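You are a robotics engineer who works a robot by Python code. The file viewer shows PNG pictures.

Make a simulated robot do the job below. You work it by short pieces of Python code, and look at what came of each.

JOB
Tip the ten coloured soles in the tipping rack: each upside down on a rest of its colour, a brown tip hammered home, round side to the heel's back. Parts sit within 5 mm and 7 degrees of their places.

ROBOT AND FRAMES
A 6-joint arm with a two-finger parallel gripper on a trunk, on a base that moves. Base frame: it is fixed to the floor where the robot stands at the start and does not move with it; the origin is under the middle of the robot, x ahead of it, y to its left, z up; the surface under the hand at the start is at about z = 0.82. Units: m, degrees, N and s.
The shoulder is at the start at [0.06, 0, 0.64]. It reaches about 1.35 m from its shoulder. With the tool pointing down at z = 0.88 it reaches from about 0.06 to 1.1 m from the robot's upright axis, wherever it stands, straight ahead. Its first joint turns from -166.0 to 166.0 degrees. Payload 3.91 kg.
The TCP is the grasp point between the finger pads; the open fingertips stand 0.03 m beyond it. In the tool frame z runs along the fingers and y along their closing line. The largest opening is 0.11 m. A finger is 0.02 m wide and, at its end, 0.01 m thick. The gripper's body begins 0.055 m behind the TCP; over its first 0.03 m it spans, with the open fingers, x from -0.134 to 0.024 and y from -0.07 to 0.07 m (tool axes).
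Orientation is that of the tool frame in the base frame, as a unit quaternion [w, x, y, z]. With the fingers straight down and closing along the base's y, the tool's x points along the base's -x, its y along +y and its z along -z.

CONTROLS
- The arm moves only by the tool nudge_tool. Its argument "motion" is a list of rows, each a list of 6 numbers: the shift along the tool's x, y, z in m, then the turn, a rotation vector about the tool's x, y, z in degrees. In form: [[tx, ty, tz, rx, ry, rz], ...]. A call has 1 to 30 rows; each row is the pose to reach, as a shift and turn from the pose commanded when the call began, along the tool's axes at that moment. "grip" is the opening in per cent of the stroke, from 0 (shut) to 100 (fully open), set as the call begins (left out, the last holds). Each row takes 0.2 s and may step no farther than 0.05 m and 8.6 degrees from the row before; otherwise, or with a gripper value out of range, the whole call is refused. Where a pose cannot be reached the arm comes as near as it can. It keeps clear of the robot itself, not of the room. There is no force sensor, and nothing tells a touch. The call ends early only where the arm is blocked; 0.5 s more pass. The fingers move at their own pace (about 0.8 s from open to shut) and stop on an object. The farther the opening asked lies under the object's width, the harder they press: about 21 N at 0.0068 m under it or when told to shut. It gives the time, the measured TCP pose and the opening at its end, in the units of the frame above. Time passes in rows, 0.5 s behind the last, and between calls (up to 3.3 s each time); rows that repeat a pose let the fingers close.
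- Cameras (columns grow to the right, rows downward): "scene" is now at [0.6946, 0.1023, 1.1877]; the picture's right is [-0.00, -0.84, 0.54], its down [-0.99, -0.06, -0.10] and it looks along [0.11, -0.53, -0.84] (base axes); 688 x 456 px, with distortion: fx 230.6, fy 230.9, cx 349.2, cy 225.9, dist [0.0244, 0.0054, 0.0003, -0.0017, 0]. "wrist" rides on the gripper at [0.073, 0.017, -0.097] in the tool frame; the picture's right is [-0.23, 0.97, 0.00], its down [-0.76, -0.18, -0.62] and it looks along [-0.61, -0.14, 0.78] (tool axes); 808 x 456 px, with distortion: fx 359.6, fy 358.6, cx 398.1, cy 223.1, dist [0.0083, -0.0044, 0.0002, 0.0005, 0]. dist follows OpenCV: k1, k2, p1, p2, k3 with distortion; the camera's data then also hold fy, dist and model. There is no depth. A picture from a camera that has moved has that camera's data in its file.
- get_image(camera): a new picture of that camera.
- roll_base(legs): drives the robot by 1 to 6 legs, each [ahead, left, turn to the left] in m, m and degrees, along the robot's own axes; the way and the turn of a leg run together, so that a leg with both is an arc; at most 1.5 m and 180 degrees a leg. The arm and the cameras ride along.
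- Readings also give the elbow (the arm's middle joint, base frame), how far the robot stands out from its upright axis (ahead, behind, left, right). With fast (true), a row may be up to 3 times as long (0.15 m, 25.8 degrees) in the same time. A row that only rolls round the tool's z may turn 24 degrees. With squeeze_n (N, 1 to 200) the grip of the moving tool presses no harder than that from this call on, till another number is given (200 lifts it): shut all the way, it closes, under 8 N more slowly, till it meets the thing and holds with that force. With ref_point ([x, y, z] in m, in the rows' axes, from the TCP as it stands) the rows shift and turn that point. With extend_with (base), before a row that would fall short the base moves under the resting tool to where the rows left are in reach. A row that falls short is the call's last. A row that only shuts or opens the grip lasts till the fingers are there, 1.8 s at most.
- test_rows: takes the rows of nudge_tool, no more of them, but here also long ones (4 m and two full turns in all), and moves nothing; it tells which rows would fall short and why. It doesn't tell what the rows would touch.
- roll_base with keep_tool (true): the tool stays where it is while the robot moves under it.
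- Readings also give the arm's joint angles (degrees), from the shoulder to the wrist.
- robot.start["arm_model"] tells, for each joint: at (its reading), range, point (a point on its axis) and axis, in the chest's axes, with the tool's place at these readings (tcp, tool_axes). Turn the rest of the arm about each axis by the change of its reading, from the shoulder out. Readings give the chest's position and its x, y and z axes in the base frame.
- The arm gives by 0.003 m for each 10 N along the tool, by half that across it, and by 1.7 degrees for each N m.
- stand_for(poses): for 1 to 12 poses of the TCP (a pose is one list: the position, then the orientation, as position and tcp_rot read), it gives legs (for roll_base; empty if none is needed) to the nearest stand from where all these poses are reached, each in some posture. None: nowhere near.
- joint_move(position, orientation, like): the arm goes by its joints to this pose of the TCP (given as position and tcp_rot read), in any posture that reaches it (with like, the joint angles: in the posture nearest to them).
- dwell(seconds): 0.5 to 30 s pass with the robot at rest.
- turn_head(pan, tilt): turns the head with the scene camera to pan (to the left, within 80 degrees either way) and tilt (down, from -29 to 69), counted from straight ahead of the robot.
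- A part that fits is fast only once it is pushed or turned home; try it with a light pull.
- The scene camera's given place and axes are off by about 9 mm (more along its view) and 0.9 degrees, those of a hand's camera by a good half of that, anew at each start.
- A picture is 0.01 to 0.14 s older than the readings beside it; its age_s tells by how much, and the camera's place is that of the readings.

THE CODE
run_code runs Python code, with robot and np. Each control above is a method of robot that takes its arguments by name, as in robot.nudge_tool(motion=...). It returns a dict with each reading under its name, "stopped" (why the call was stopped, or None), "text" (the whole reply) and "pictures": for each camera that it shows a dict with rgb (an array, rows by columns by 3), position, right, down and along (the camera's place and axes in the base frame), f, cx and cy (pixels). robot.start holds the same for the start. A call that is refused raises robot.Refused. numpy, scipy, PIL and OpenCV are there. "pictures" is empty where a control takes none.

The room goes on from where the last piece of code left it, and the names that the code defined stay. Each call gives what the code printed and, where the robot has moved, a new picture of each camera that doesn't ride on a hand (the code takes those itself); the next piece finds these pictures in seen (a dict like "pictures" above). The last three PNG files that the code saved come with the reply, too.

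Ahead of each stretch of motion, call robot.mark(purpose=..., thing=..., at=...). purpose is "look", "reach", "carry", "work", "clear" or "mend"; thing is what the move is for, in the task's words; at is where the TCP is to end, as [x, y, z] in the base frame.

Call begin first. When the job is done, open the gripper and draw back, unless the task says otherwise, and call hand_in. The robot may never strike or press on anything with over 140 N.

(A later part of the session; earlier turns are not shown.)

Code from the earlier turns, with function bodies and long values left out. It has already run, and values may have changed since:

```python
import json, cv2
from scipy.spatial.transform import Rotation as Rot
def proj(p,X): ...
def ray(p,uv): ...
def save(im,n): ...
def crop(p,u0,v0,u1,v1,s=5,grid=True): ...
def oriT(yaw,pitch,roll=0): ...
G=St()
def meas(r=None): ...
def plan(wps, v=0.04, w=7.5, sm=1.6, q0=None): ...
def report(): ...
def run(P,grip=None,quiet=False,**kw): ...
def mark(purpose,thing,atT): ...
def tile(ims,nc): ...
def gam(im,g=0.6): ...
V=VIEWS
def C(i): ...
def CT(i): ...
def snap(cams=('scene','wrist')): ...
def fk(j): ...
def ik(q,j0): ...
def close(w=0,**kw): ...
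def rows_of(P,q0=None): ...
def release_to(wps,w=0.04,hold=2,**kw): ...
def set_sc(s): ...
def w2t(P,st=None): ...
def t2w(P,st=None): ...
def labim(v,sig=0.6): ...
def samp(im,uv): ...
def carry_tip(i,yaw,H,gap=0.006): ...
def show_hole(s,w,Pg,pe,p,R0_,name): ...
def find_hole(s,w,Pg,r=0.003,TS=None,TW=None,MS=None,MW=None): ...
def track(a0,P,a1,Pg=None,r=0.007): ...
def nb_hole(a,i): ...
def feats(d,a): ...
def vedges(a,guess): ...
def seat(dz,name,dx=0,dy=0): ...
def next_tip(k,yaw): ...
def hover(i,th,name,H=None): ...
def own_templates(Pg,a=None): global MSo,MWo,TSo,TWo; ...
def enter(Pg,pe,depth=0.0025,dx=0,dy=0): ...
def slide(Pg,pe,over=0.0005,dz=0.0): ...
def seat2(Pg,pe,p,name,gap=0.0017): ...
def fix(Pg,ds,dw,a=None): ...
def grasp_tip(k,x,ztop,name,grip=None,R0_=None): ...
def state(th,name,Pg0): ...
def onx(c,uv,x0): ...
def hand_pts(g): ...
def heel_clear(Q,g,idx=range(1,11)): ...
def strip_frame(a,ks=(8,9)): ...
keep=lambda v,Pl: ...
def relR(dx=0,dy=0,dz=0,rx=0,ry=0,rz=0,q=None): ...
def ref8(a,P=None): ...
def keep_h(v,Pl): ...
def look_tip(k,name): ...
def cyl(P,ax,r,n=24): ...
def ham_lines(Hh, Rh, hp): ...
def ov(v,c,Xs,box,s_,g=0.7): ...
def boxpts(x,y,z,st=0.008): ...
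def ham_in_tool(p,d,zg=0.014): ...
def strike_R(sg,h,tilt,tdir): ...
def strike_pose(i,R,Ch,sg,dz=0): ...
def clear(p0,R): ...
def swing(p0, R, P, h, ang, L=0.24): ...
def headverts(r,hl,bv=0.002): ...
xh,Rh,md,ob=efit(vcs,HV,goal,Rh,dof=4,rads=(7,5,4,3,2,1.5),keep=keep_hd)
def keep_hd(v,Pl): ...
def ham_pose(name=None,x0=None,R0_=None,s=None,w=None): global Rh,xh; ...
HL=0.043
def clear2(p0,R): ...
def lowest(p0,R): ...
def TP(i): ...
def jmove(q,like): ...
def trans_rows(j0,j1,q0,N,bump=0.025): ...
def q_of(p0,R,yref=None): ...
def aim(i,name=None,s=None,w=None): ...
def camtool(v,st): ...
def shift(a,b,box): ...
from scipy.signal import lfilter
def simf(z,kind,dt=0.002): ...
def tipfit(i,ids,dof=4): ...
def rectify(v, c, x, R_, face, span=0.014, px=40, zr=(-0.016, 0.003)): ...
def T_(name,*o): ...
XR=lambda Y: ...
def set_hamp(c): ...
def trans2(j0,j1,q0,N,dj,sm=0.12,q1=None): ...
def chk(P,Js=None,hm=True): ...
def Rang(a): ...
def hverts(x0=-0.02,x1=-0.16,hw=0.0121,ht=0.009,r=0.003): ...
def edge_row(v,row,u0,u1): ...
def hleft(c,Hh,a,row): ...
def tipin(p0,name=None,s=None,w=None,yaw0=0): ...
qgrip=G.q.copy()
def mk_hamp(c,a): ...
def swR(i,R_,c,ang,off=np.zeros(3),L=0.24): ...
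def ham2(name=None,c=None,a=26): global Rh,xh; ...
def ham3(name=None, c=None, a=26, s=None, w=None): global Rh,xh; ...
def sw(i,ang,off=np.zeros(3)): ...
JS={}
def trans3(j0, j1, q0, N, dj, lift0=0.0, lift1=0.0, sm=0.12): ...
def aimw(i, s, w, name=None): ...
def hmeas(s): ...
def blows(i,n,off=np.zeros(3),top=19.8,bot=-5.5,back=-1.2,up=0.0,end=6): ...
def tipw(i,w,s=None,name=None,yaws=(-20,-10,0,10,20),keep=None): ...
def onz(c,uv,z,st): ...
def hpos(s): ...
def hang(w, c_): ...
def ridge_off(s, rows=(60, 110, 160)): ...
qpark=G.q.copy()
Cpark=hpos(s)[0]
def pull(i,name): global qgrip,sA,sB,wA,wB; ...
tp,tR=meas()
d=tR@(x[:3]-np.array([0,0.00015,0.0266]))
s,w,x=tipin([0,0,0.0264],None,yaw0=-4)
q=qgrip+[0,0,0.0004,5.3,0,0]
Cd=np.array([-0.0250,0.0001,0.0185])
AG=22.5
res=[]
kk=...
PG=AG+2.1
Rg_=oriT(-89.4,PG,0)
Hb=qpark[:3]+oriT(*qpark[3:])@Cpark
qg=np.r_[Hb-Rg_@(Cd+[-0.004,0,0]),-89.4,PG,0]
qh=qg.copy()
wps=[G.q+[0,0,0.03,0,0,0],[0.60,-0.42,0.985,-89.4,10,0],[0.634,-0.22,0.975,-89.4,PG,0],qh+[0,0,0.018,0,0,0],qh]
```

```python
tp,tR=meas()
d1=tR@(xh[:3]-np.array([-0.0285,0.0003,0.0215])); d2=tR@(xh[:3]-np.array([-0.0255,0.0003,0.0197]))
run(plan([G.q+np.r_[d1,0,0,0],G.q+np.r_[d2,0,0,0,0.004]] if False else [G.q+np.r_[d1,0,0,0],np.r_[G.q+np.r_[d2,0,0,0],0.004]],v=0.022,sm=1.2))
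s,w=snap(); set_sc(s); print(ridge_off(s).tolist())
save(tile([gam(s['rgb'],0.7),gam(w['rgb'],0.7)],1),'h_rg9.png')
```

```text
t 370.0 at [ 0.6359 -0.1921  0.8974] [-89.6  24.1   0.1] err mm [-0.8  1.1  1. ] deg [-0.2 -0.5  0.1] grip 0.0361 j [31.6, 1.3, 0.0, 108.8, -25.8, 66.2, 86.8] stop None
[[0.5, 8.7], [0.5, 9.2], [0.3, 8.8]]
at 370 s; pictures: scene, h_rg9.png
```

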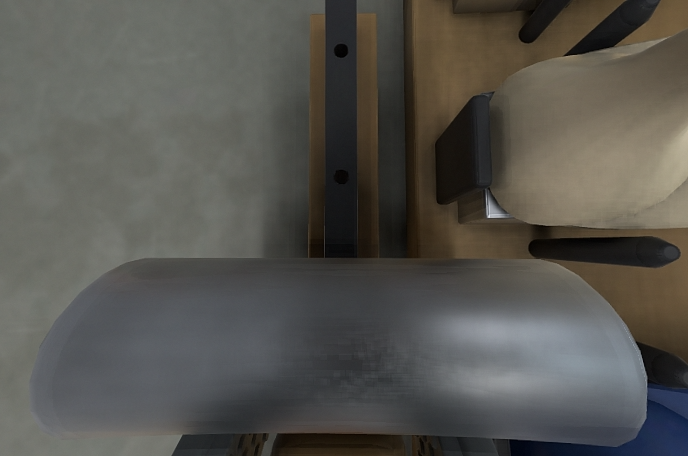

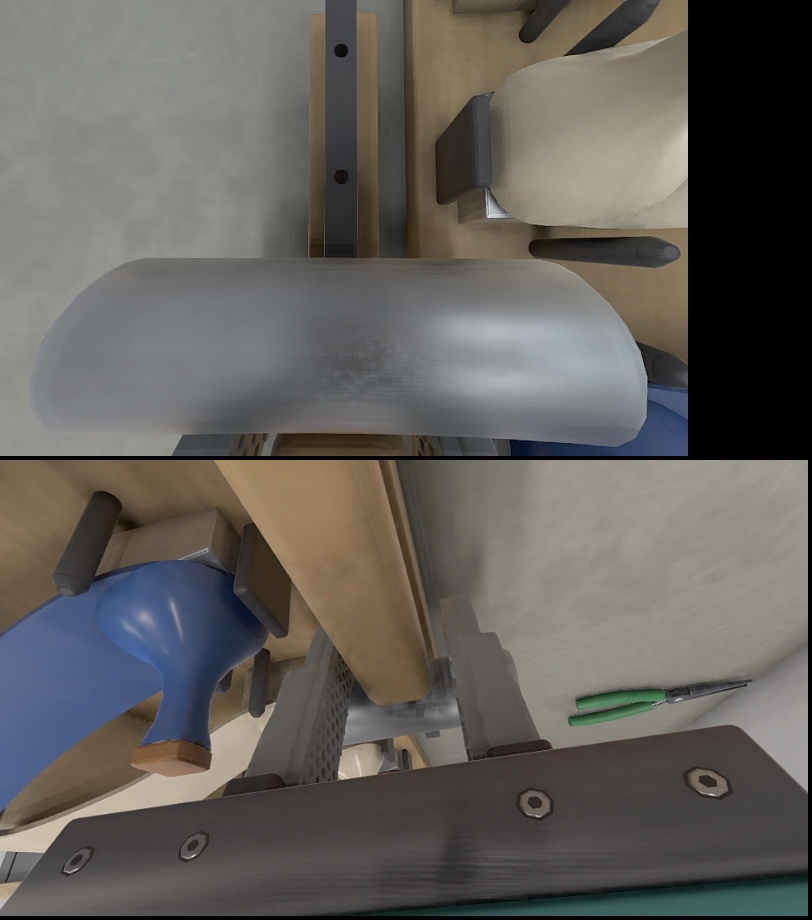

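```python
def hpos(s,tr=(200,300),br=(395,454)):
    L_=cv2.GaussianBlur(labim(s).astype(np.float32),(0,0),1.0); c=CT(s)
    def e(pr,o):
        g=np.linalg.norm(pr[2:]-pr[:-2],axis=1); j=np.argmax(g)
        return o+1+j+(0.5*(g[j-1]-g[j+1])/(g[j-1]-2*g[j]+g[j+1]) if 0<j<len(g)-1 else 0)
    vt=np.median([e(L_[tr[0]:tr[1],u:u+12].mean(1),tr[0]) for u in range(250,420,12)]); vb=np.median([e(L_[br[0]:br[1],u:u+8].mean(1),br[0]) for u in (256,264,272,404,412,420)])
    a=[np.arctan2(d[0],d[2]) for d in (ray(c,np.array([335.,vt]))[0],ray(c,np.array([335.,vb]))[0])]
    dist=0.0145/np.sin(abs(a[1]-a[0])/2); m=np.mean(a); p=c['position']+dist*np.array([np.sin(m),0,np.cos(m)])
    return np.array([p[0],0.0001,p[2]]),round(float(vt),1),round(float(vb),1)
c_,vt,vb=hpos(s); print(c_,vt,vb)
for v,cc,hole in [(s,c_,(341.5,176.5)),(V[327],Cpark,(339.3,127.5))]:
    print(np.round(t2w(cc,v['st'])-onz(CT(v),hole,0.876,v['st']),4))
```

```text
[-0.026   0.0001  0.019 ] 257.5 433.8
[-0.0004  0.0356  0.0147]
[-0.0009  0.0355  0.015 ]
at 370 s; pictures: none, as the robot has not moved
```

```python
q=G.q+[0,-0.0024,0.0003,0,0,0]
run([q,q])
s,w=snap(); set_sc(s); c1=hpos(s); print(c1)
close()
s,w=snap(); set_sc(s); c2=hpos(s); print(c2,hang(w,c2[0]),ridge_off(s).tolist())
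```

```text
t 370.5 at [ 0.6352 -0.1964  0.8974] [-89.6  24.1   0.1] err mm [-1.5 -0.8  0.7] deg [-0.2 -0.5  0.1] grip 0.0361 j [31.8, 1.3, 0.0, 108.7, -25.8, 66.1, 86.6] stop None
(array([-0.0246,  0.0001,  0.019 ]), 263.3, 439.8)
t 371.0 at [ 0.6353 -0.1966  0.8972] [-89.6  24.5  -0.1] err mm [-1.4 -1.   0.5] deg [-0.2 -0.1 -0.1] grip 0.0238 j [31.7, 1.4, 0.0, 108.7, -26.1, 66.1, 86.8] stop None
(array([-0.0251,  0.0001,  0.0191]), 261.2, 436.8) (np.float64(22.25), np.int64(238)) [[0.3, 8.8], [0.4, 8.9], [0.2, 9.1]]
at 371 s; pictures: scene
```

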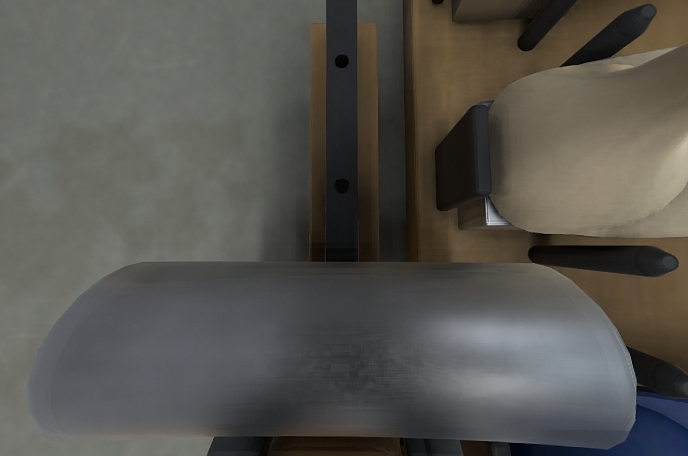

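```python
Ch=c2[0].copy(); HAMP=mk_hamp(Ch,22.3); TL=10
YAWS={10:-130,9:-129,8:-124,7:-119,6:-127,5:-125,4:-125,3:-125,2:-125,1:-125}; PITS={i:-2 for i in range(1,11)}
def sw(i,ang,off=np.zeros(3),up=0.0):
    R_=oriT(YAWS[i],PITS[i],90-TL); q=q_of(*swR(i,R_,Ch,ang,np.array(off,float)+0.0035*np.r_[R_[:2,2],0])); q[2]+=up; return q
jn=np.array(G.last['joint angles']); j1,_=ik(sw(7,6),JS[7]); print(np.round(j1))
P,Js=trans3(jn,j1,G.q,18,[0,-2,0,-9,12,4,-8],lift0=0.04); chk(P,Js)
t_=robot.test_rows(motion=rows_of(P))['text']; print(t_[:200])
for a,u in [(19,0.015),(0,0),(-4,0),(-8,0)]: print(a,np.round(ik(sw(7,a,up=u),j1)[0]))
```

```text
[ 45. -17.  -0. 135.   5. -24.  87.]
[  0.637  -0.196   0.903 -89.4    24.6    -0.   ] fing 1 step 7 0.0 [ 32.   1.   0. 109. -26.  66.  87.]
[  0.637  -0.195   0.921 -89.497  24.426   0.367] fing 14 step 18 0.4 [ 32.   1.  -0. 109. -26.  66.  87.]
[  0.642  -0.193   0.937 -90.41   22.765   3.947] fing 29 step 17 3.7 [ 32.   1.  -0. 109. -24.  63.  86.]
[  0.65   -0.188   0.946 -92.064  19.709  10.971] fing 34 step 13 7.3 [ 33.  -1.  -0. 109. -19.  58.  84.]
[  0.659  -0.185   0.956 -93.742  16.736  18.562] fing 42 step 14 7.8 [ 34.  -3.  -0. 109. -15.  53.  83.]
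[  0.666  -0.183   0.968 -95.405  14.154  26.001] hhead 50 step 14 7.6 [ 35.  -4.  -0. 109. -10.  48.  81.]
[  0.671  -0.183   0.983 -97.16   11.934  33.205] hhead 62 step 16 7.4 [ 36.  -6.  -0. 109.  -7.  42.  80.]
[  0.673  -0.186   1.001 -99.084  10.018  40.091] hhead 78 step 18 7.1 [ 37.  -7.  -0. 110.  -3.  36.  80.]
[   0.673   -0.19     1.017 -101.21     8.338   46.595] hhead 92 step 16 6.7 [ 38.  -9.  -0. 112.  -0.  30.  79.]
[   0.669   -0.197    1.028 -103.527    6.829   52.677] body 95 step 14 6.4 [ 39. -10.  -0. 113.   2.  24.  79.]
[   0.663   -0.205    1.035 -105.984    5.44    58.329] body 93 step 12 6.1 [ 40. -11.  -0. 115.   4.  18.  79.]
[   0.654   -0.214    1.037 -108.5      4.134   63.575] body 88 step 13 5.8 [ 41. -13.  -0. 118.   5.  11.  80.]
[   0.643   -0.222    1.034 -110.977    2.884   68.462] body 78 step 15 5.5 [ 42. -14.  -0. 121.   6.   4.  81.]
[   0.629   -0.231    1.027 -113.314    1.668   73.057] body 66 step 18 5.2 [ 43. -15.  -0. 124.   6.  -2.  82.]
[   0.612   -0.237    1.017 -115.422    0.466   77.437] body 51 step 20 5.0 [ 44. -15.  -0. 127.   6.  -9.  84.]
[   0.594   -0.242    1.005 -117.24    -0.744   81.677] body 39 step 23 4.8 [ 44. -16.  -0. 131.   6. -16.  85.]
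[   0.578   -0.245    0.995 -118.416   -1.686   84.873] wrist 27 step 19 3.6 [ 45. -17.  -0. 134.   6. -22.  87.]
[   0.572   -0.245    0.992 -118.789   -2.026   86.004] wrist 19 step 7 1.2 [ 45. -17.  -0. 135.   5. -24.  87.]
every row is in reach
19 [ 45. -20.  -0. 135.   4. -34.  88.]
0 [ 45. -16.  -0. 134.   7. -18.  86.]
-4 [ 46. -15.  -0. 134.   8. -15.  85.]
-8 [ 46. -15.  -0. 134.  10. -11.  83.]
at 371 s; pictures: scene
```

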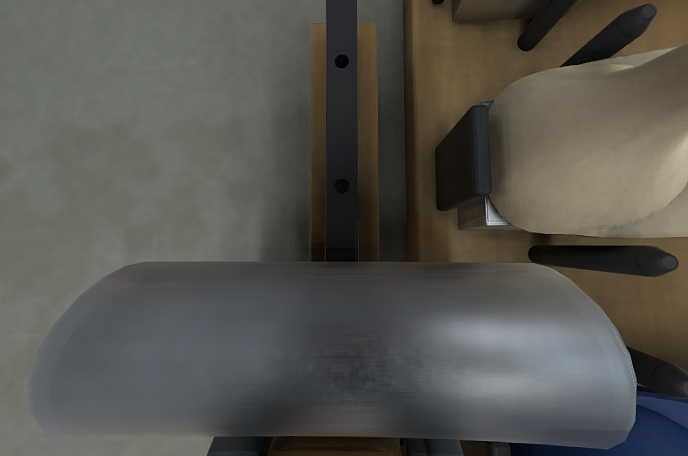

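```python
mark('carry','hammer',P[-1])
run(P)
s7,w7=snap(); set_sc(s7); print(hpos(s7))
x=aimw(7,s7,w7,'h_a7.png')
save(gam(w7['rgb'],0.7),'h_a7c.png')
```

```text
t 375.1 at [ 0.5705 -0.2447  0.9916] [-118.6   -2.    85.7] err mm [-1.5  0.4 -0.3] deg [ 0.2 -0.  -0.3] grip 0.0239 j [45.5, -17.7, 0.0, 135.0, 4.9, -23.3, 87.6] stop None
(array([-0.025 ,  0.0001,  0.0192]), 261.4, 446.5)
tip 7 tool [-25.  -68.2  20. ] world-TP [-0.3  1.   0.7] pred px [255.3 262.8] seen px [255.4 262.6] yaw 2.5 0.19
at 375 s; pictures: scene, h_a7.png, h_a7c.png
```

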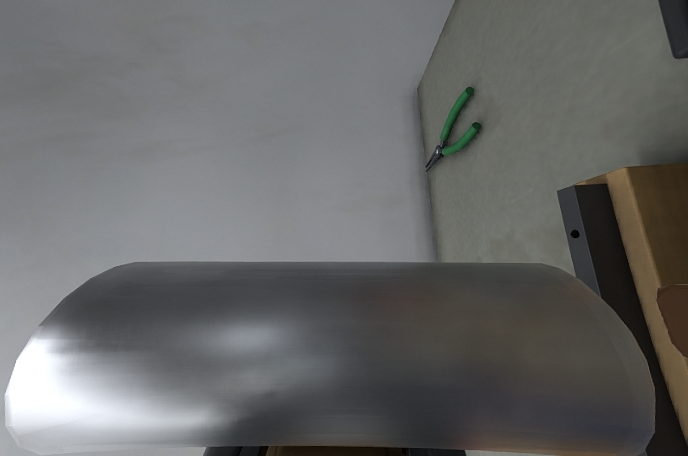

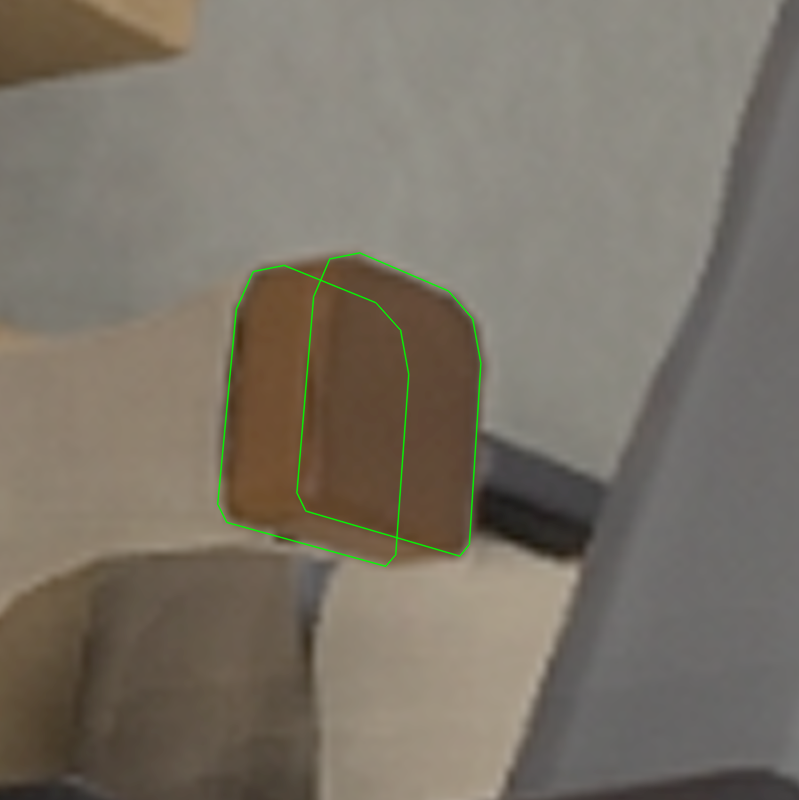

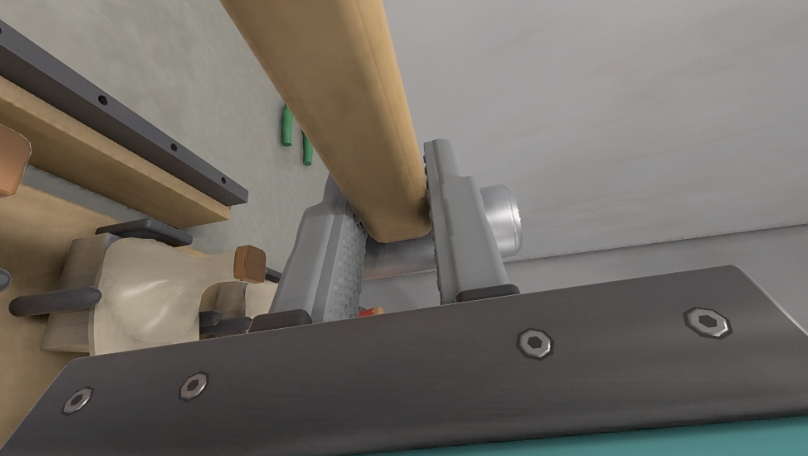

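```python
OFF=np.array([0,0.0005,0.0003])
qtop=sw(7,17.5,OFF,up=0.02)
mark('work','hammer tip 7 home',sw(7,0,OFF))
t0=G.last['time_s']; run([qtop],fast=True); t1=G.last['time_s']
sE,wE=snap(); set_sc(sE)
r=robot.dwell(seconds=0.5); G.last=r; report()
sF,wF=snap(); set_sc(sF)
print(t0,t1,[v['age_s'] for v in (sE,wE,sF,wF)])
for nm,P_ in [('tip7',TP(7)),('tip8',TP(8)),('ridge',np.array([0.638,-0.319,0.876]))]:
    u=proj(C(wF),P_[None])[0]; u0=proj(C(w7),P_[None])[0]; bx=(max(0,int(u[0])-28),int(u[1])-28,int(u[0])+28,int(u[1])+22); print(nm,np.round(u-u0,1),shift(wE,wF,bx))
save(gam(wF['rgb'],0.7),'h_top7.png')
```

```text
t 375.9 at [ 0.553  -0.2341  1.0572] [-118.2   -2.1   97.4] err mm [-2.5  1.5  2.1] deg [ 0.2 -0.  -0.1] grip 0.0239 j [45.3, -20.7, 0.0, 134.6, 4.1, -31.6, 88.3] stop None
t 376.4 at [ 0.553  -0.2342  1.057 ] [-118.2   -2.    97.6] err mm [-2.6  1.4  1.9] deg [0.2 0.  0.1] grip 0.0239 j [45.3, -20.7, 0.0, 134.6, 4.1, -31.7, 88.3] stop None
375.1 375.9 [0.046, 0.043, 0.054, 0.051]
tip7 [-138.5   34.4] (array([-0.623, -0.134], dtype=float32), 0.9929)
tip8 [-107.8   24.1] (array([-0.399,  0.076], dtype=float32), 0.9751)
ridge [-123.3   39.9] (array([-0.89 , -0.225], dtype=float32), 0.9885)
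at 376 s; pictures: scene, h_top7.png
```

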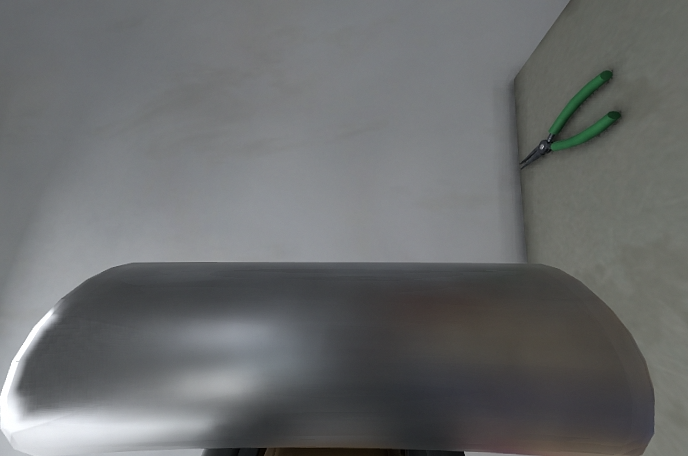

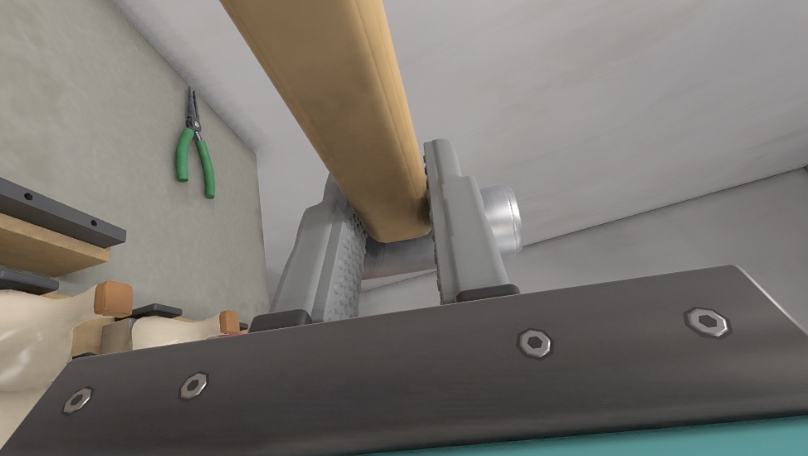

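```python
def blowsim(z,tau,box,k,c,m,Fy=38,by=90,kc=15e3,cc=100,mh=0.35,dt=1e-4):
    t=np.arange(0,0.2*len(z)+0.3,dt); r=np.interp(t,np.arange(len(z))*0.2,np.array(z)*1e-3); r0=r[0]; r=r-r0
    if box: n=int(box/dt); r=lfilter(np.ones(n)/n,[1],r)
    if tau: a=np.exp(-dt/tau); r=lfilter([1-a],[1,-a],r)
    r=r+r0; x=h=r0; vx=vh=0; y=0; F=np.zeros(len(t)); v0=0; ym=0
    for i in range(len(t)):
        e=h-x-y; fg=3e4*e+120*(vh-vx)            # grip: stiff until it yields
        if fg>Fy: y+=min((fg-Fy)/by,max(vh-vx,0)+0.05)*dt
        elif y>0 and fg<Fy*0.5: y=max(0,y-0.15*dt)
        fg=min(fg,Fy+by*max(vh-vx,0))
        f=max(0,-kc*h-cc*vh) if h<0 else 0
        if f>0 and not v0: v0=-vh
        vx+=(k*(r[i]-x)-c*vx+fg)/m*dt; vh+=(f-fg)/mh*dt; x+=vx*dt; h+=vh*dt; F[i]=f; ym=max(ym,h-x)
    sm=lambda n: np.convolve(F,np.ones(n)/n,'same').max()
    return 'v%.2f pk%3.0f 20ms%3.0f 100ms%3.0f give%2.0f'%(v0,F.max(),sm(200),sm(1000),ym*1e3)
MODS=[(0.08,0,2500,110,2.5),(0.08,0.1,2500,110,2.5),(0,0,2500,280,2.5),(0,0.1,2500,280,2.5)]
for z in [[83,-23,-5,25],[93,-34,-17,25],[93,-45,-12,25],[105,-55,0,60],[93,-55,-15,25]]:
    print(z); [print('   ',md,blowsim(z,*md),'| stiff',blowsim(z,*md,kc=6e4,cc=200)) for md in MODS]
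```

```text
[83, -23, -5, 25]
    (0.08, 0, 2500, 110, 2.5) v0.27 pk 35 20ms 34 100ms 23 give 1 | stiff v0.27 pk 55 20ms 42 100ms 26 give 2
    (0.08, 0.1, 2500, 110, 2.5) v0.25 pk 33 20ms 31 100ms 22 give 1 | stiff v0.25 pk 51 20ms 40 100ms 24 give 2
    (0, 0, 2500, 280, 2.5) v0.16 pk 25 20ms 25 100ms 21 give 1 | stiff v0.16 pk 34 20ms 33 100ms 25 give 1
    (0, 0.1, 2500, 280, 2.5) v0.15 pk 24 20ms 24 100ms 20 give 1 | stiff v0.15 pk 33 20ms 32 100ms 23 give 1
[93, -34, -17, 25]
    (0.08, 0, 2500, 110, 2.5) v0.42 pk 50 20ms 48 100ms 38 give 3 | stiff v0.42 pk 85 20ms 55 100ms 41 give 4
    (0.08, 0.1, 2500, 110, 2.5) v0.39 pk 49 20ms 46 100ms 38 give 3 | stiff v0.39 pk 79 20ms 53 100ms 40 give 4
    (0, 0, 2500, 280, 2.5) v0.29 pk 45 20ms 44 100ms 40 give 4 | stiff v0.29 pk 60 20ms 47 100ms 42 give 5
    (0, 0.1, 2500, 280, 2.5) v0.29 pk 44 20ms 44 100ms 40 give 3 | stiff v0.29 pk 59 20ms 47 100ms 42 give 5
[93, -45, -12, 25]
    (0.08, 0, 2500, 110, 2.5) v0.52 pk 58 20ms 55 100ms 43 give 6 | stiff v0.52 pk105 20ms 64 100ms 45 give 8
    (0.08, 0.1, 2500, 110, 2.5) v0.47 pk 55 20ms 53 100ms 42 give 5 | stiff v0.47 pk 96 20ms 61 100ms 44 give 7
    (0, 0, 2500, 280, 2.5) v0.39 pk 51 20ms 50 100ms 43 give 6 | stiff v0.39 pk 80 20ms 56 100ms 45 give 8
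    (0, 0.1, 2500, 280, 2.5) v0.37 pk 50 20ms 49 100ms 43 give 6 | stiff v0.37 pk 76 20ms 54 100ms 44 give 8
[105, -55, 0, 60]
    (0.08, 0, 2500, 110, 2.5) v0.61 pk 64 20ms 61 100ms 46 give 8 | stiff v0.61 pk126 20ms 72 100ms 47 give10
    (0.08, 0.1, 2500, 110, 2.5) v0.55 pk 60 20ms 57 100ms 44 give 7 | stiff v0.55 pk113 20ms 67 100ms 46 give 8
    (0, 0, 2500, 280, 2.5) v0.47 pk 55 20ms 54 100ms 44 give 8 | stiff v0.47 pk 97 20ms 62 100ms 46 give 9
    (0, 0.1, 2500, 280, 2.5) v0.44 pk 54 20ms 52 100ms 43 give 7 | stiff v0.44 pk 88 20ms 59 100ms 45 give 8
[93, -55, -15, 25]
    (0.08, 0, 2500, 110, 2.5) v0.60 pk 65 20ms 62 100ms 48 give11 | stiff v0.60 pk123 20ms 72 100ms 50 give13
    (0.08, 0.1, 2500, 110, 2.5) v0.55 pk 61 20ms 59 100ms 47 give10 | stiff v0.55 pk113 20ms 68 100ms 49 give12
    (0, 0, 2500, 280, 2.5) v0.51 pk 59 20ms 57 100ms 48 give11 | stiff v0.51 pk102 20ms 65 100ms 50 give13
    (0, 0.1, 2500, 280, 2.5) v0.46 pk 57 20ms 56 100ms 47 give11 | stiff v0.46 pk 94 20ms 63 100ms 49 give12
at 376 s; pictures: none, as the robot has not moved
```

```python
def trace(i,P,q0,j0,off,tau=0.08):
    Q=[q0]+list(P); aims=[]; j=j0
    for a,b in zip(Q[:-1],Q[1:]):
        Ra,Rb=oriT(*a[3:]),oriT(*b[3:]); rv=Rot.from_matrix(Ra.T@Rb).as_rotvec()
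        for f in (0.5,1):
            j,_=ik(q_of(a[:3]+(b[:3]-a[:3])*f,Ra@Rot.from_rotvec(rv*f).as_matrix()),j); aims.append(j)
    j0,_=ik(q0,j0); A_=np.array([j0]+aims); t=np.arange(0,0.1*len(aims)+0.2,0.004)
    J_=np.array([np.interp(t,np.arange(len(A_))*0.1,A_[:,k]) for k in range(7)]).T; a=np.exp(-0.004/tau); J_=lfilter([1-a],[1,-a],J_-j0,axis=0)+j0
    F=[];Rs_=[]
    for j in J_: p_,R_=fk(j); F.append(p_+R_@(Ch+[0,-HL,0])-TP(i)-off); Rs_.append((p_,R_))
    F=np.array(F); k=np.argmax(F[:,2]<0.0013); p_,R_=Rs_[k]; e=R_[:2,2]/np.linalg.norm(R_[:2,2]); v=(F[k]-F[k-1])/0.004
    print('tip',i,'lands fwd %.1f left %.1f mm'%(F[k,:2]@e*1e3,F[k,:2]@[-e[1],e[0]]*1e3),'v',np.round(v,2),'tilt %.1f'%np.degrees(np.arccos(R_[2,1])),'free depth %.0f'%(F[:,2].min()*1e3),'max joint speed',np.round(np.abs(np.diff(A_,axis=0)).max(0)*10),{k_:round(v_*1e3) for k_,v_ in clear(p_,R_).items()})
    return F[k]
def stroke(i,off): return [sw(i,15.3,off,0.030),sw(i,-10,off,-0.013),sw(i,-2.5,off)]
P=stroke(7,OFF)+[sw(7,6,OFF)]
trace(7,P,G.q,np.array(G.last['joint angles']),OFF); chk(P)
print(robot.test_rows(motion=rows_of(P))['text'][:300])
```

```text
tip 7 lands fwd 1.2 left -0.9 mm v [ 0.02 -0.01 -0.67] tilt 10.6 free depth -29 max joint speed [ 1. 38.  0. 11. 38. 90. 36.] {'fing': 17, 'body': 24, 'neck': 17, 'wrist': 19, 'head': 23, 'wcam': 60}
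[   0.559   -0.238    1.057 -118.46    -2.022   95.309] wrist 52 step 5 2.2 
[   0.582   -0.25     0.915 -119.342   -1.908   69.995] head 0 step 144 25.3 
[   0.579   -0.248    0.959 -119.087   -1.983   77.499] hhead 2 step 44 7.5 
[   0.572   -0.245    0.992 -118.789   -2.026   86.004] wrist 19 step 35 8.5 
every row is in reach
at 376 s; pictures: scene
```

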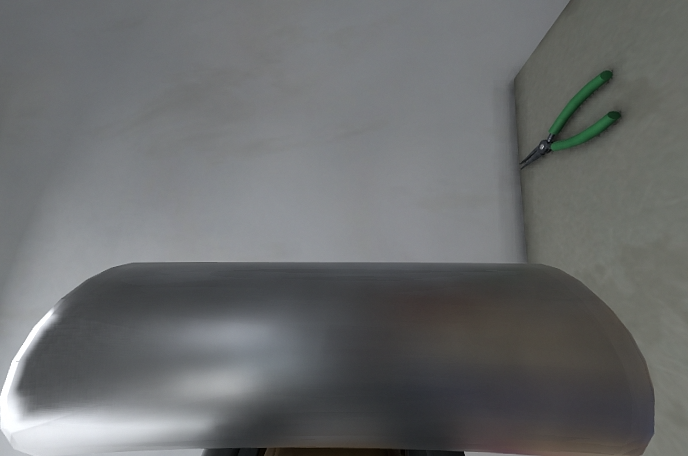

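```python
def fwd(i,d): R_=oriT(YAWS[i],PITS[i],90-TL); e=R_[:2,2]/np.linalg.norm(R_[:2,2]); return np.r_[e*d,0]
def stroke(i,off): o=off+fwd(i,0.003); return [sw(i,15.6,o,0.030),sw(i,-9.7,o,-0.011),sw(i,-2.5,off)]
P=stroke(7,OFF)+[sw(7,6,OFF)]
try: run(P,fast=True)
except RuntimeError as e: print(e)
s,w=snap(); set_sc(s); print(hpos(s),hang(w,hpos(s)[0]))
x=aimw(7,s,w)
u=proj(C(w7),TP(7)[None])[0]
save(tile([gam(crop(v,u[0]-35,u[1]-30,u[0]+25,u[1]+30,14),0.55) for v in (w7,w)],2),'h_t7r.png')
save(tile([gam(w7['rgb'],0.7),gam(w['rgb'],0.7)],1),'h_t7c.png')
```

```text
t 377.9 at [ 0.5733 -0.2435  0.9905] [-119.    -2.1   85.6] err mm [ 1.3  1.1 -1.7] deg [-0.2 -0.1 -0.4] grip 0.0239 j [45.0, -17.4, 0.0, 134.9, 7.1, -23.4, 85.9] stop None
(array([-0.0276,  0.0001,  0.0199]), 247.8, 428.4) (np.float64(22.25), np.int64(237))
tip 7 tool [-27.2 -65.8  18. ] world-TP [-0.4  1.1  2.1] pred px [258.9 268.8] seen px [261.5 268.6] yaw 2.2 0.2
at 378 s; pictures: scene, h_t7r.png, h_t7c.png
```

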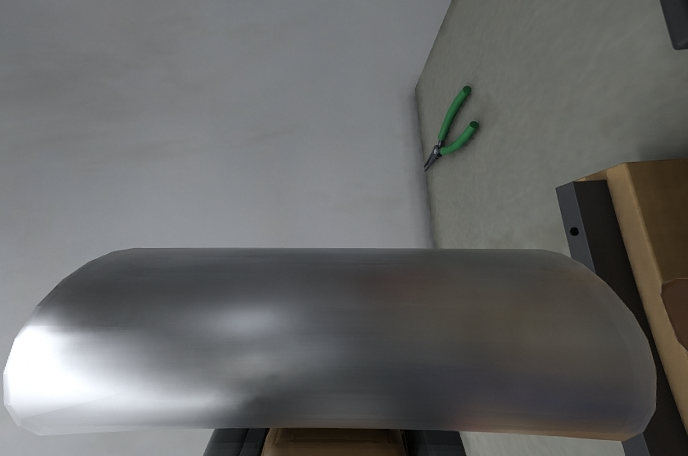

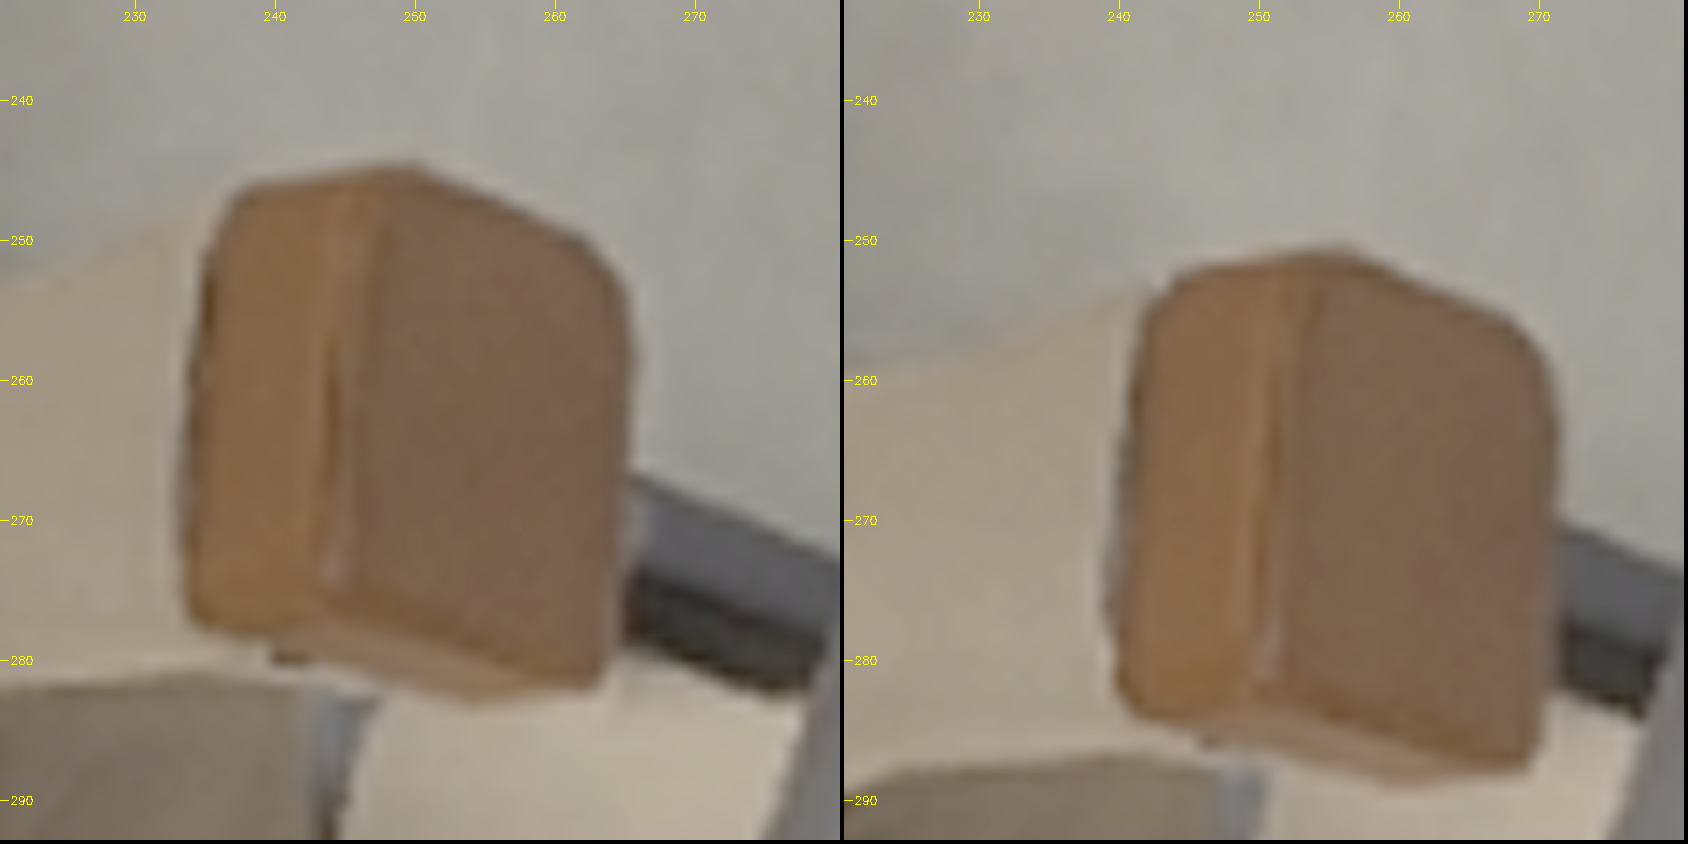

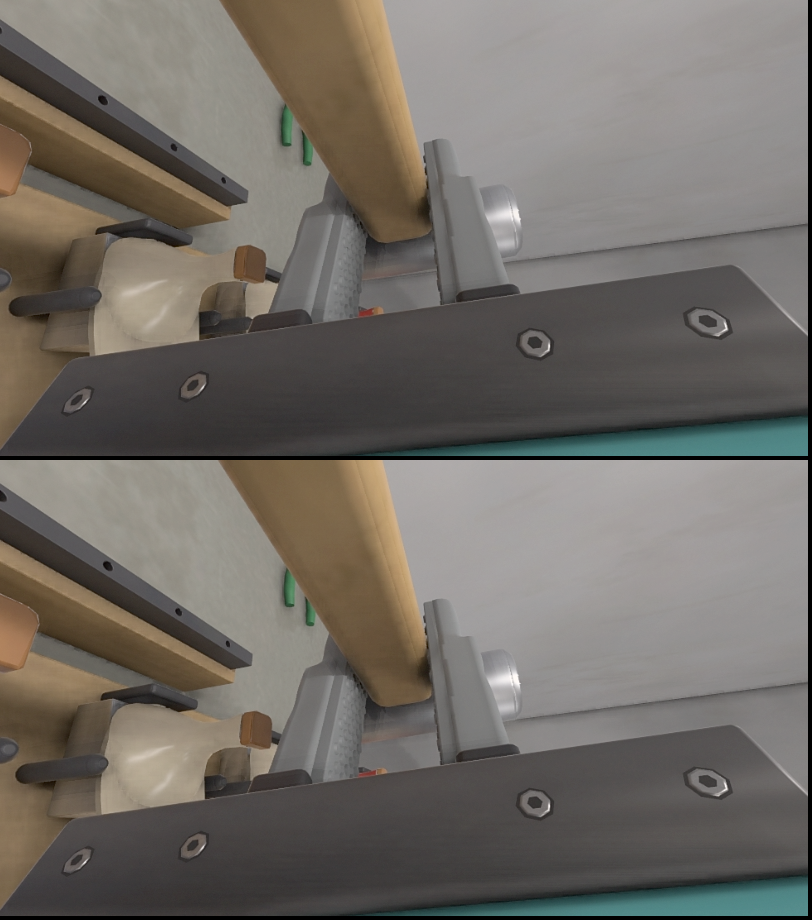

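```python
Ch=hpos(s)[0]; HAMP=mk_hamp(Ch,22.3)
qtop=stroke(8,OFF)[0]
mark('work','hammer tip 8 home',sw(8,0,OFF))
run(plan([sw(7,12,OFF,0.005),qtop],v=0.045))
s8,w8=snap(); set_sc(s8); x=aimw(8,s8,w8)
S_=stroke(8,OFF); mid=sw(8,13,OFF+fwd(8,0.003),0.022)
P=S_[1:]+[mid]+S_+[mid]+S_+[sw(8,8,OFF,0.008),qtop]
trace(8,P[:3],G.q,np.array(G.last['joint angles']),OFF)
print(robot.test_rows(motion=rows_of(P))['text'][:300])
save(gam(w8['rgb'],0.7),'h_top8.png')
```

```text
t 379.3 at [ 0.567  -0.3259  1.0574] [-123.6   -2.3   95.8] err mm [ 0.2  1.8 -0.9] deg [-0.1 -0.3  0.1] grip 0.0239 j [53.4, -14.8, 0.0, 129.3, -1.3, -30.4, 93.5] stop None
tip 8 tool [ -31.9 -137.8   13.7] world-TP [0.6 1.7 0. ] pred px [121.9 309. ] seen px [118.7 307.3] yaw 0.7 0.19
tip 8 lands fwd 4.4 left 0.3 mm v [ 0.02 -0.01 -0.67] tilt 10.8 free depth -27 max joint speed [ 0. 36.  0.  8. 15. 94. 14.] {'fing': 18, 'body': 22, 'neck': 20, 'wrist': 18, 'head': 25, 'wcam': 59}
every row is in reach
at 379 s; pictures: scene, h_top8.png
```

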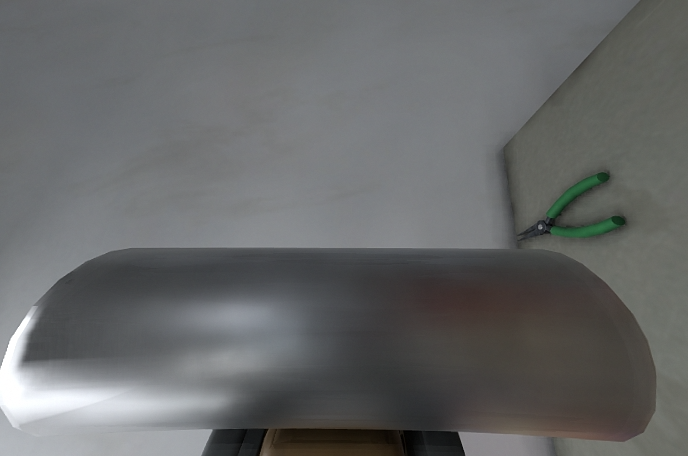

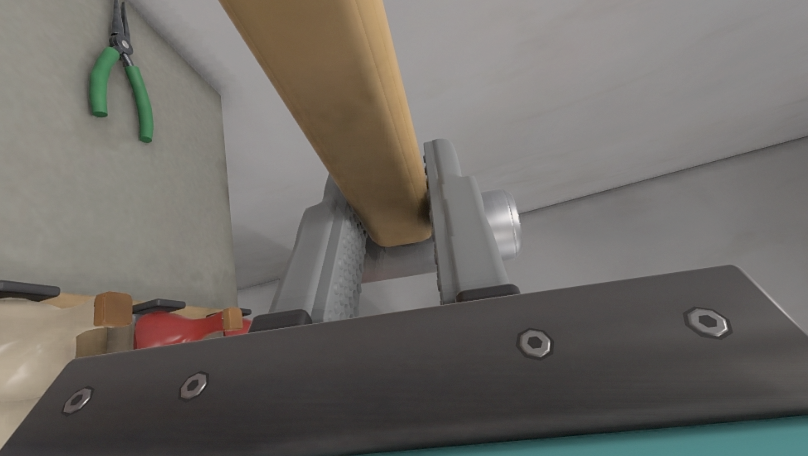

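```python
try: run(P,fast=True)
except RuntimeError as e: print(e)
s,w=snap(); set_sc(s); c_=hpos(s,br=(370,454)); print(c_,hang(w,c_[0]))
x=aimw(8,s,w)
u=proj(C(w8),TP(8)[None])[0]
save(tile([gam(crop(v,u[0]-38,u[1]-30,u[0]+22,u[1]+30,14),0.55) for v in (w8,w)],2),'h_t8r.png')
save(tile([gam(w8['rgb'],0.7),gam(w['rgb'],0.7)],1),'h_t8c.png')
```

```text
t 382.4 at [ 0.566  -0.326   1.0563] [-123.4   -2.2   95.5] err mm [-0.8  1.6 -2. ] deg [ 0.  -0.2 -0.1] grip 0.0239 j [53.6, -14.9, 0.0, 129.6, -1.7, -30.3, 93.8] stop None
(array([-0.0353,  0.0001,  0.0227]), 204.8, 373.0) (np.float64(27.25), np.int64(196))
tip 8 tool [ -31.1 -135.5   14.2] world-TP [-0.2  2.1  1.2] pred px [124.1 305.2] seen px [122.5 304.7] yaw 0.9 0.12
at 382 s; pictures: scene, h_t8r.png, h_t8c.png
```

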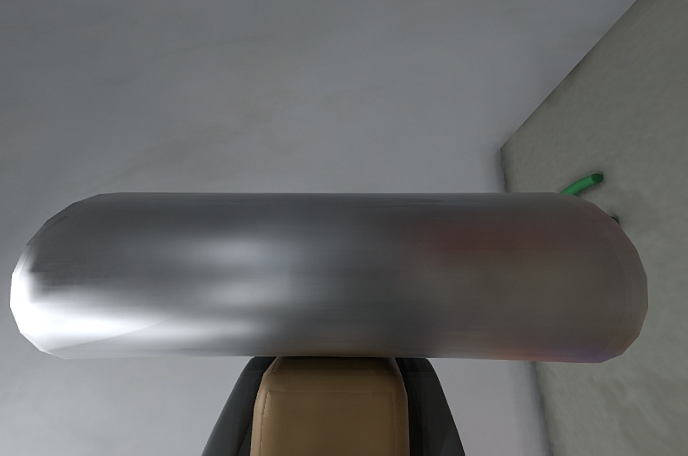

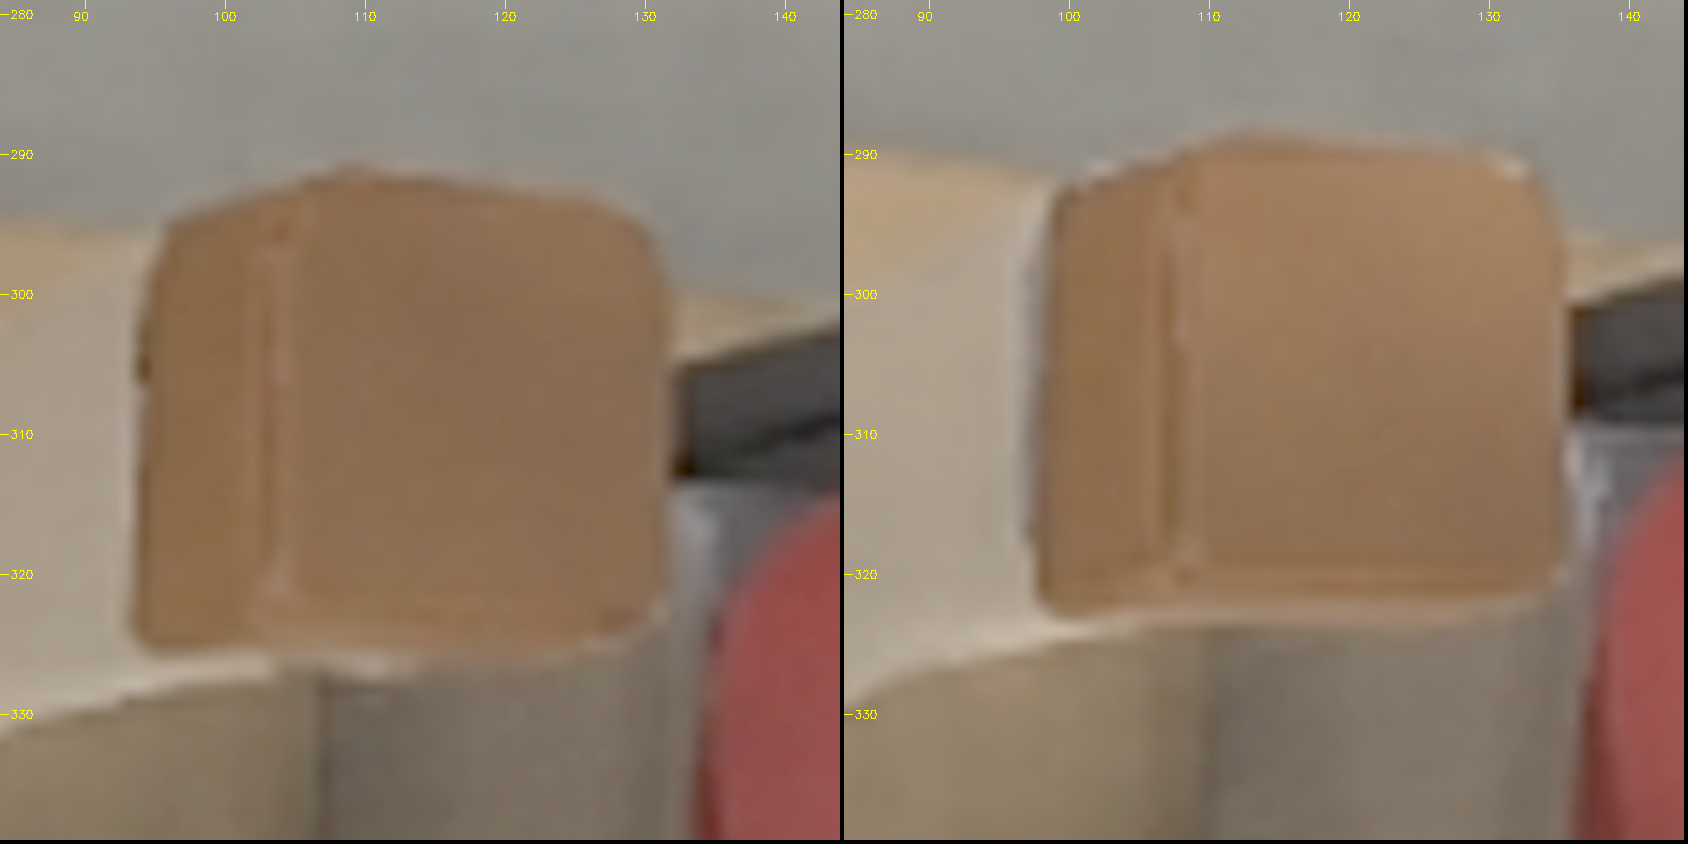

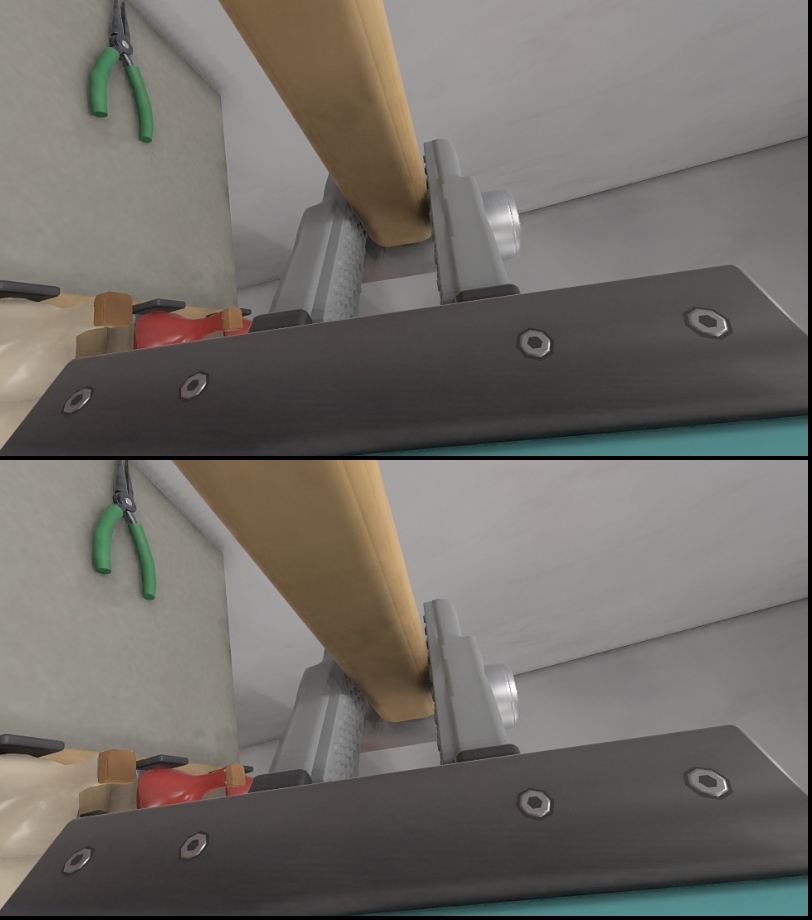

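```python
def hpos(s):
    L_=cv2.GaussianBlur(labim(s).astype(np.float32),(0,0),1.0); c=CT(s)
    def e(pr,o):
        g=np.linalg.norm(pr[2:]-pr[:-2],axis=1); j=np.argmax(g)
        return o+1+j+(0.5*(g[j-1]-g[j+1])/(g[j-1]-2*g[j]+g[j+1]) if 0<j<len(g)-1 else 0)
    # the bottom edge is where the grey head meets the brown handle
    b=L_[:,300:370,2].mean(1)[:,None]; vb=e(b[280:455],280)
    vt=np.median([e(L_[int(vb)-205:int(vb)-135,u:u+12].mean(1),int(vb)-205) for u in range(190,480,12)])
    a=[np.arctan2(d[0],d[2]) for d in (ray(c,np.array([335.,vt]))[0],ray(c,np.array([335.,vb]))[0])]
    dist=0.0145/np.sin(abs(a[1]-a[0])/2); m=np.mean(a); p=c['position']+dist*np.array([np.sin(m),0,np.cos(m)])
    return np.array([p[0],0.0001,p[2]]),round(float(vt),1),round(float(vb),1)
for v in (V[313],V[323],s7,s8,s): print(hpos(v))
Ch=hpos(s)[0]; AH=hang(w,Ch)[0]; HAMP=mk_hamp(Ch,AH); print(AH)
assert -0.042<Ch[0]<-0.034 and 0.019<Ch[2]<0.027
def to_top(i,off):
    q=stroke(i,off)[0]; mark('work','hammer tip %d home'%i,sw(i,0,off)); run(plan([q],v=0.045))
    s_,w_=snap(); set_sc(s_); x=aimw(i,s_,w_); return s_,w_
def hit(i,off,w0,name,end=None):
    global Ch,AH,HAMP
    S_=stroke(i,off); P=S_[1:]+[sw(i,8,off,0.008),S_[0]]
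    t_=robot.test_rows(motion=rows_of(P))['text']; assert 'every row' in t_,t_
    run(P,fast=True)
    s_,w_=snap(); set_sc(s_); c_=hpos(s_); Ch=c_[0]; AH=hang(w_,Ch)[0]; HAMP=mk_hamp(Ch,AH); print('hammer',c_,AH)
    aimw(i,s_,w_); u=proj(C(w0),TP(i)[None])[0]
    save(tile([gam(crop(v,u[0]-38,u[1]-30,u[0]+27,u[1]+30,10),0.55) for v in (w0,w_)]+[gam(crop(v,0,160,390,456,1.66,False),0.7) for v in (w0,w_)],2),name)
    return s_,w_
s9,w9=to_top(9,OFF)
S_=stroke(9,OFF); trace(9,S_[1:]+[S_[0]],G.q,np.array(G.last['joint angles']),OFF)
```

```text
(array([-0.0357,  0.0001,  0.0236]), 204.3, 360.2)
(array([-0.0384,  0.0001,  0.0233]), 186.6, 353.8)
(array([-0.0246,  0.0001,  0.0198]), 261.4, 442.8)
(array([-0.0286,  0.0001,  0.0178]), 247.6, 442.9)
(array([-0.0372,  0.0001,  0.024 ]), 192.7, 355.8)
27.5
t 383.7 at [ 0.573  -0.4087  1.0581] [-128.3   -2.4   95.4] err mm [ 0.1  0.2 -0.1] deg [ 0.2 -0.4 -0.2] grip 0.0239 j [59.2, -9.3, 0.0, 124.6, -3.3, -30.9, 95.3] stop None
tip 9 tool [ -37.6 -132.9   14.1] world-TP [-0.8  6.2  5.1] pred px [137.9 313.5] seen px [136.6 312.8] yaw 1.3 0.11
tip 9 lands fwd 4.5 left 0.7 mm v [ 0.02 -0.01 -0.67] tilt 10.8 free depth -27 max joint speed [ 1. 34.  0.  5. 26. 98. 25.] {'fing': 24, 'body': 13, 'neck': 23, 'wrist': 22, 'head': 23, 'wcam': 59}
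at 384 s; pictures: scene
```

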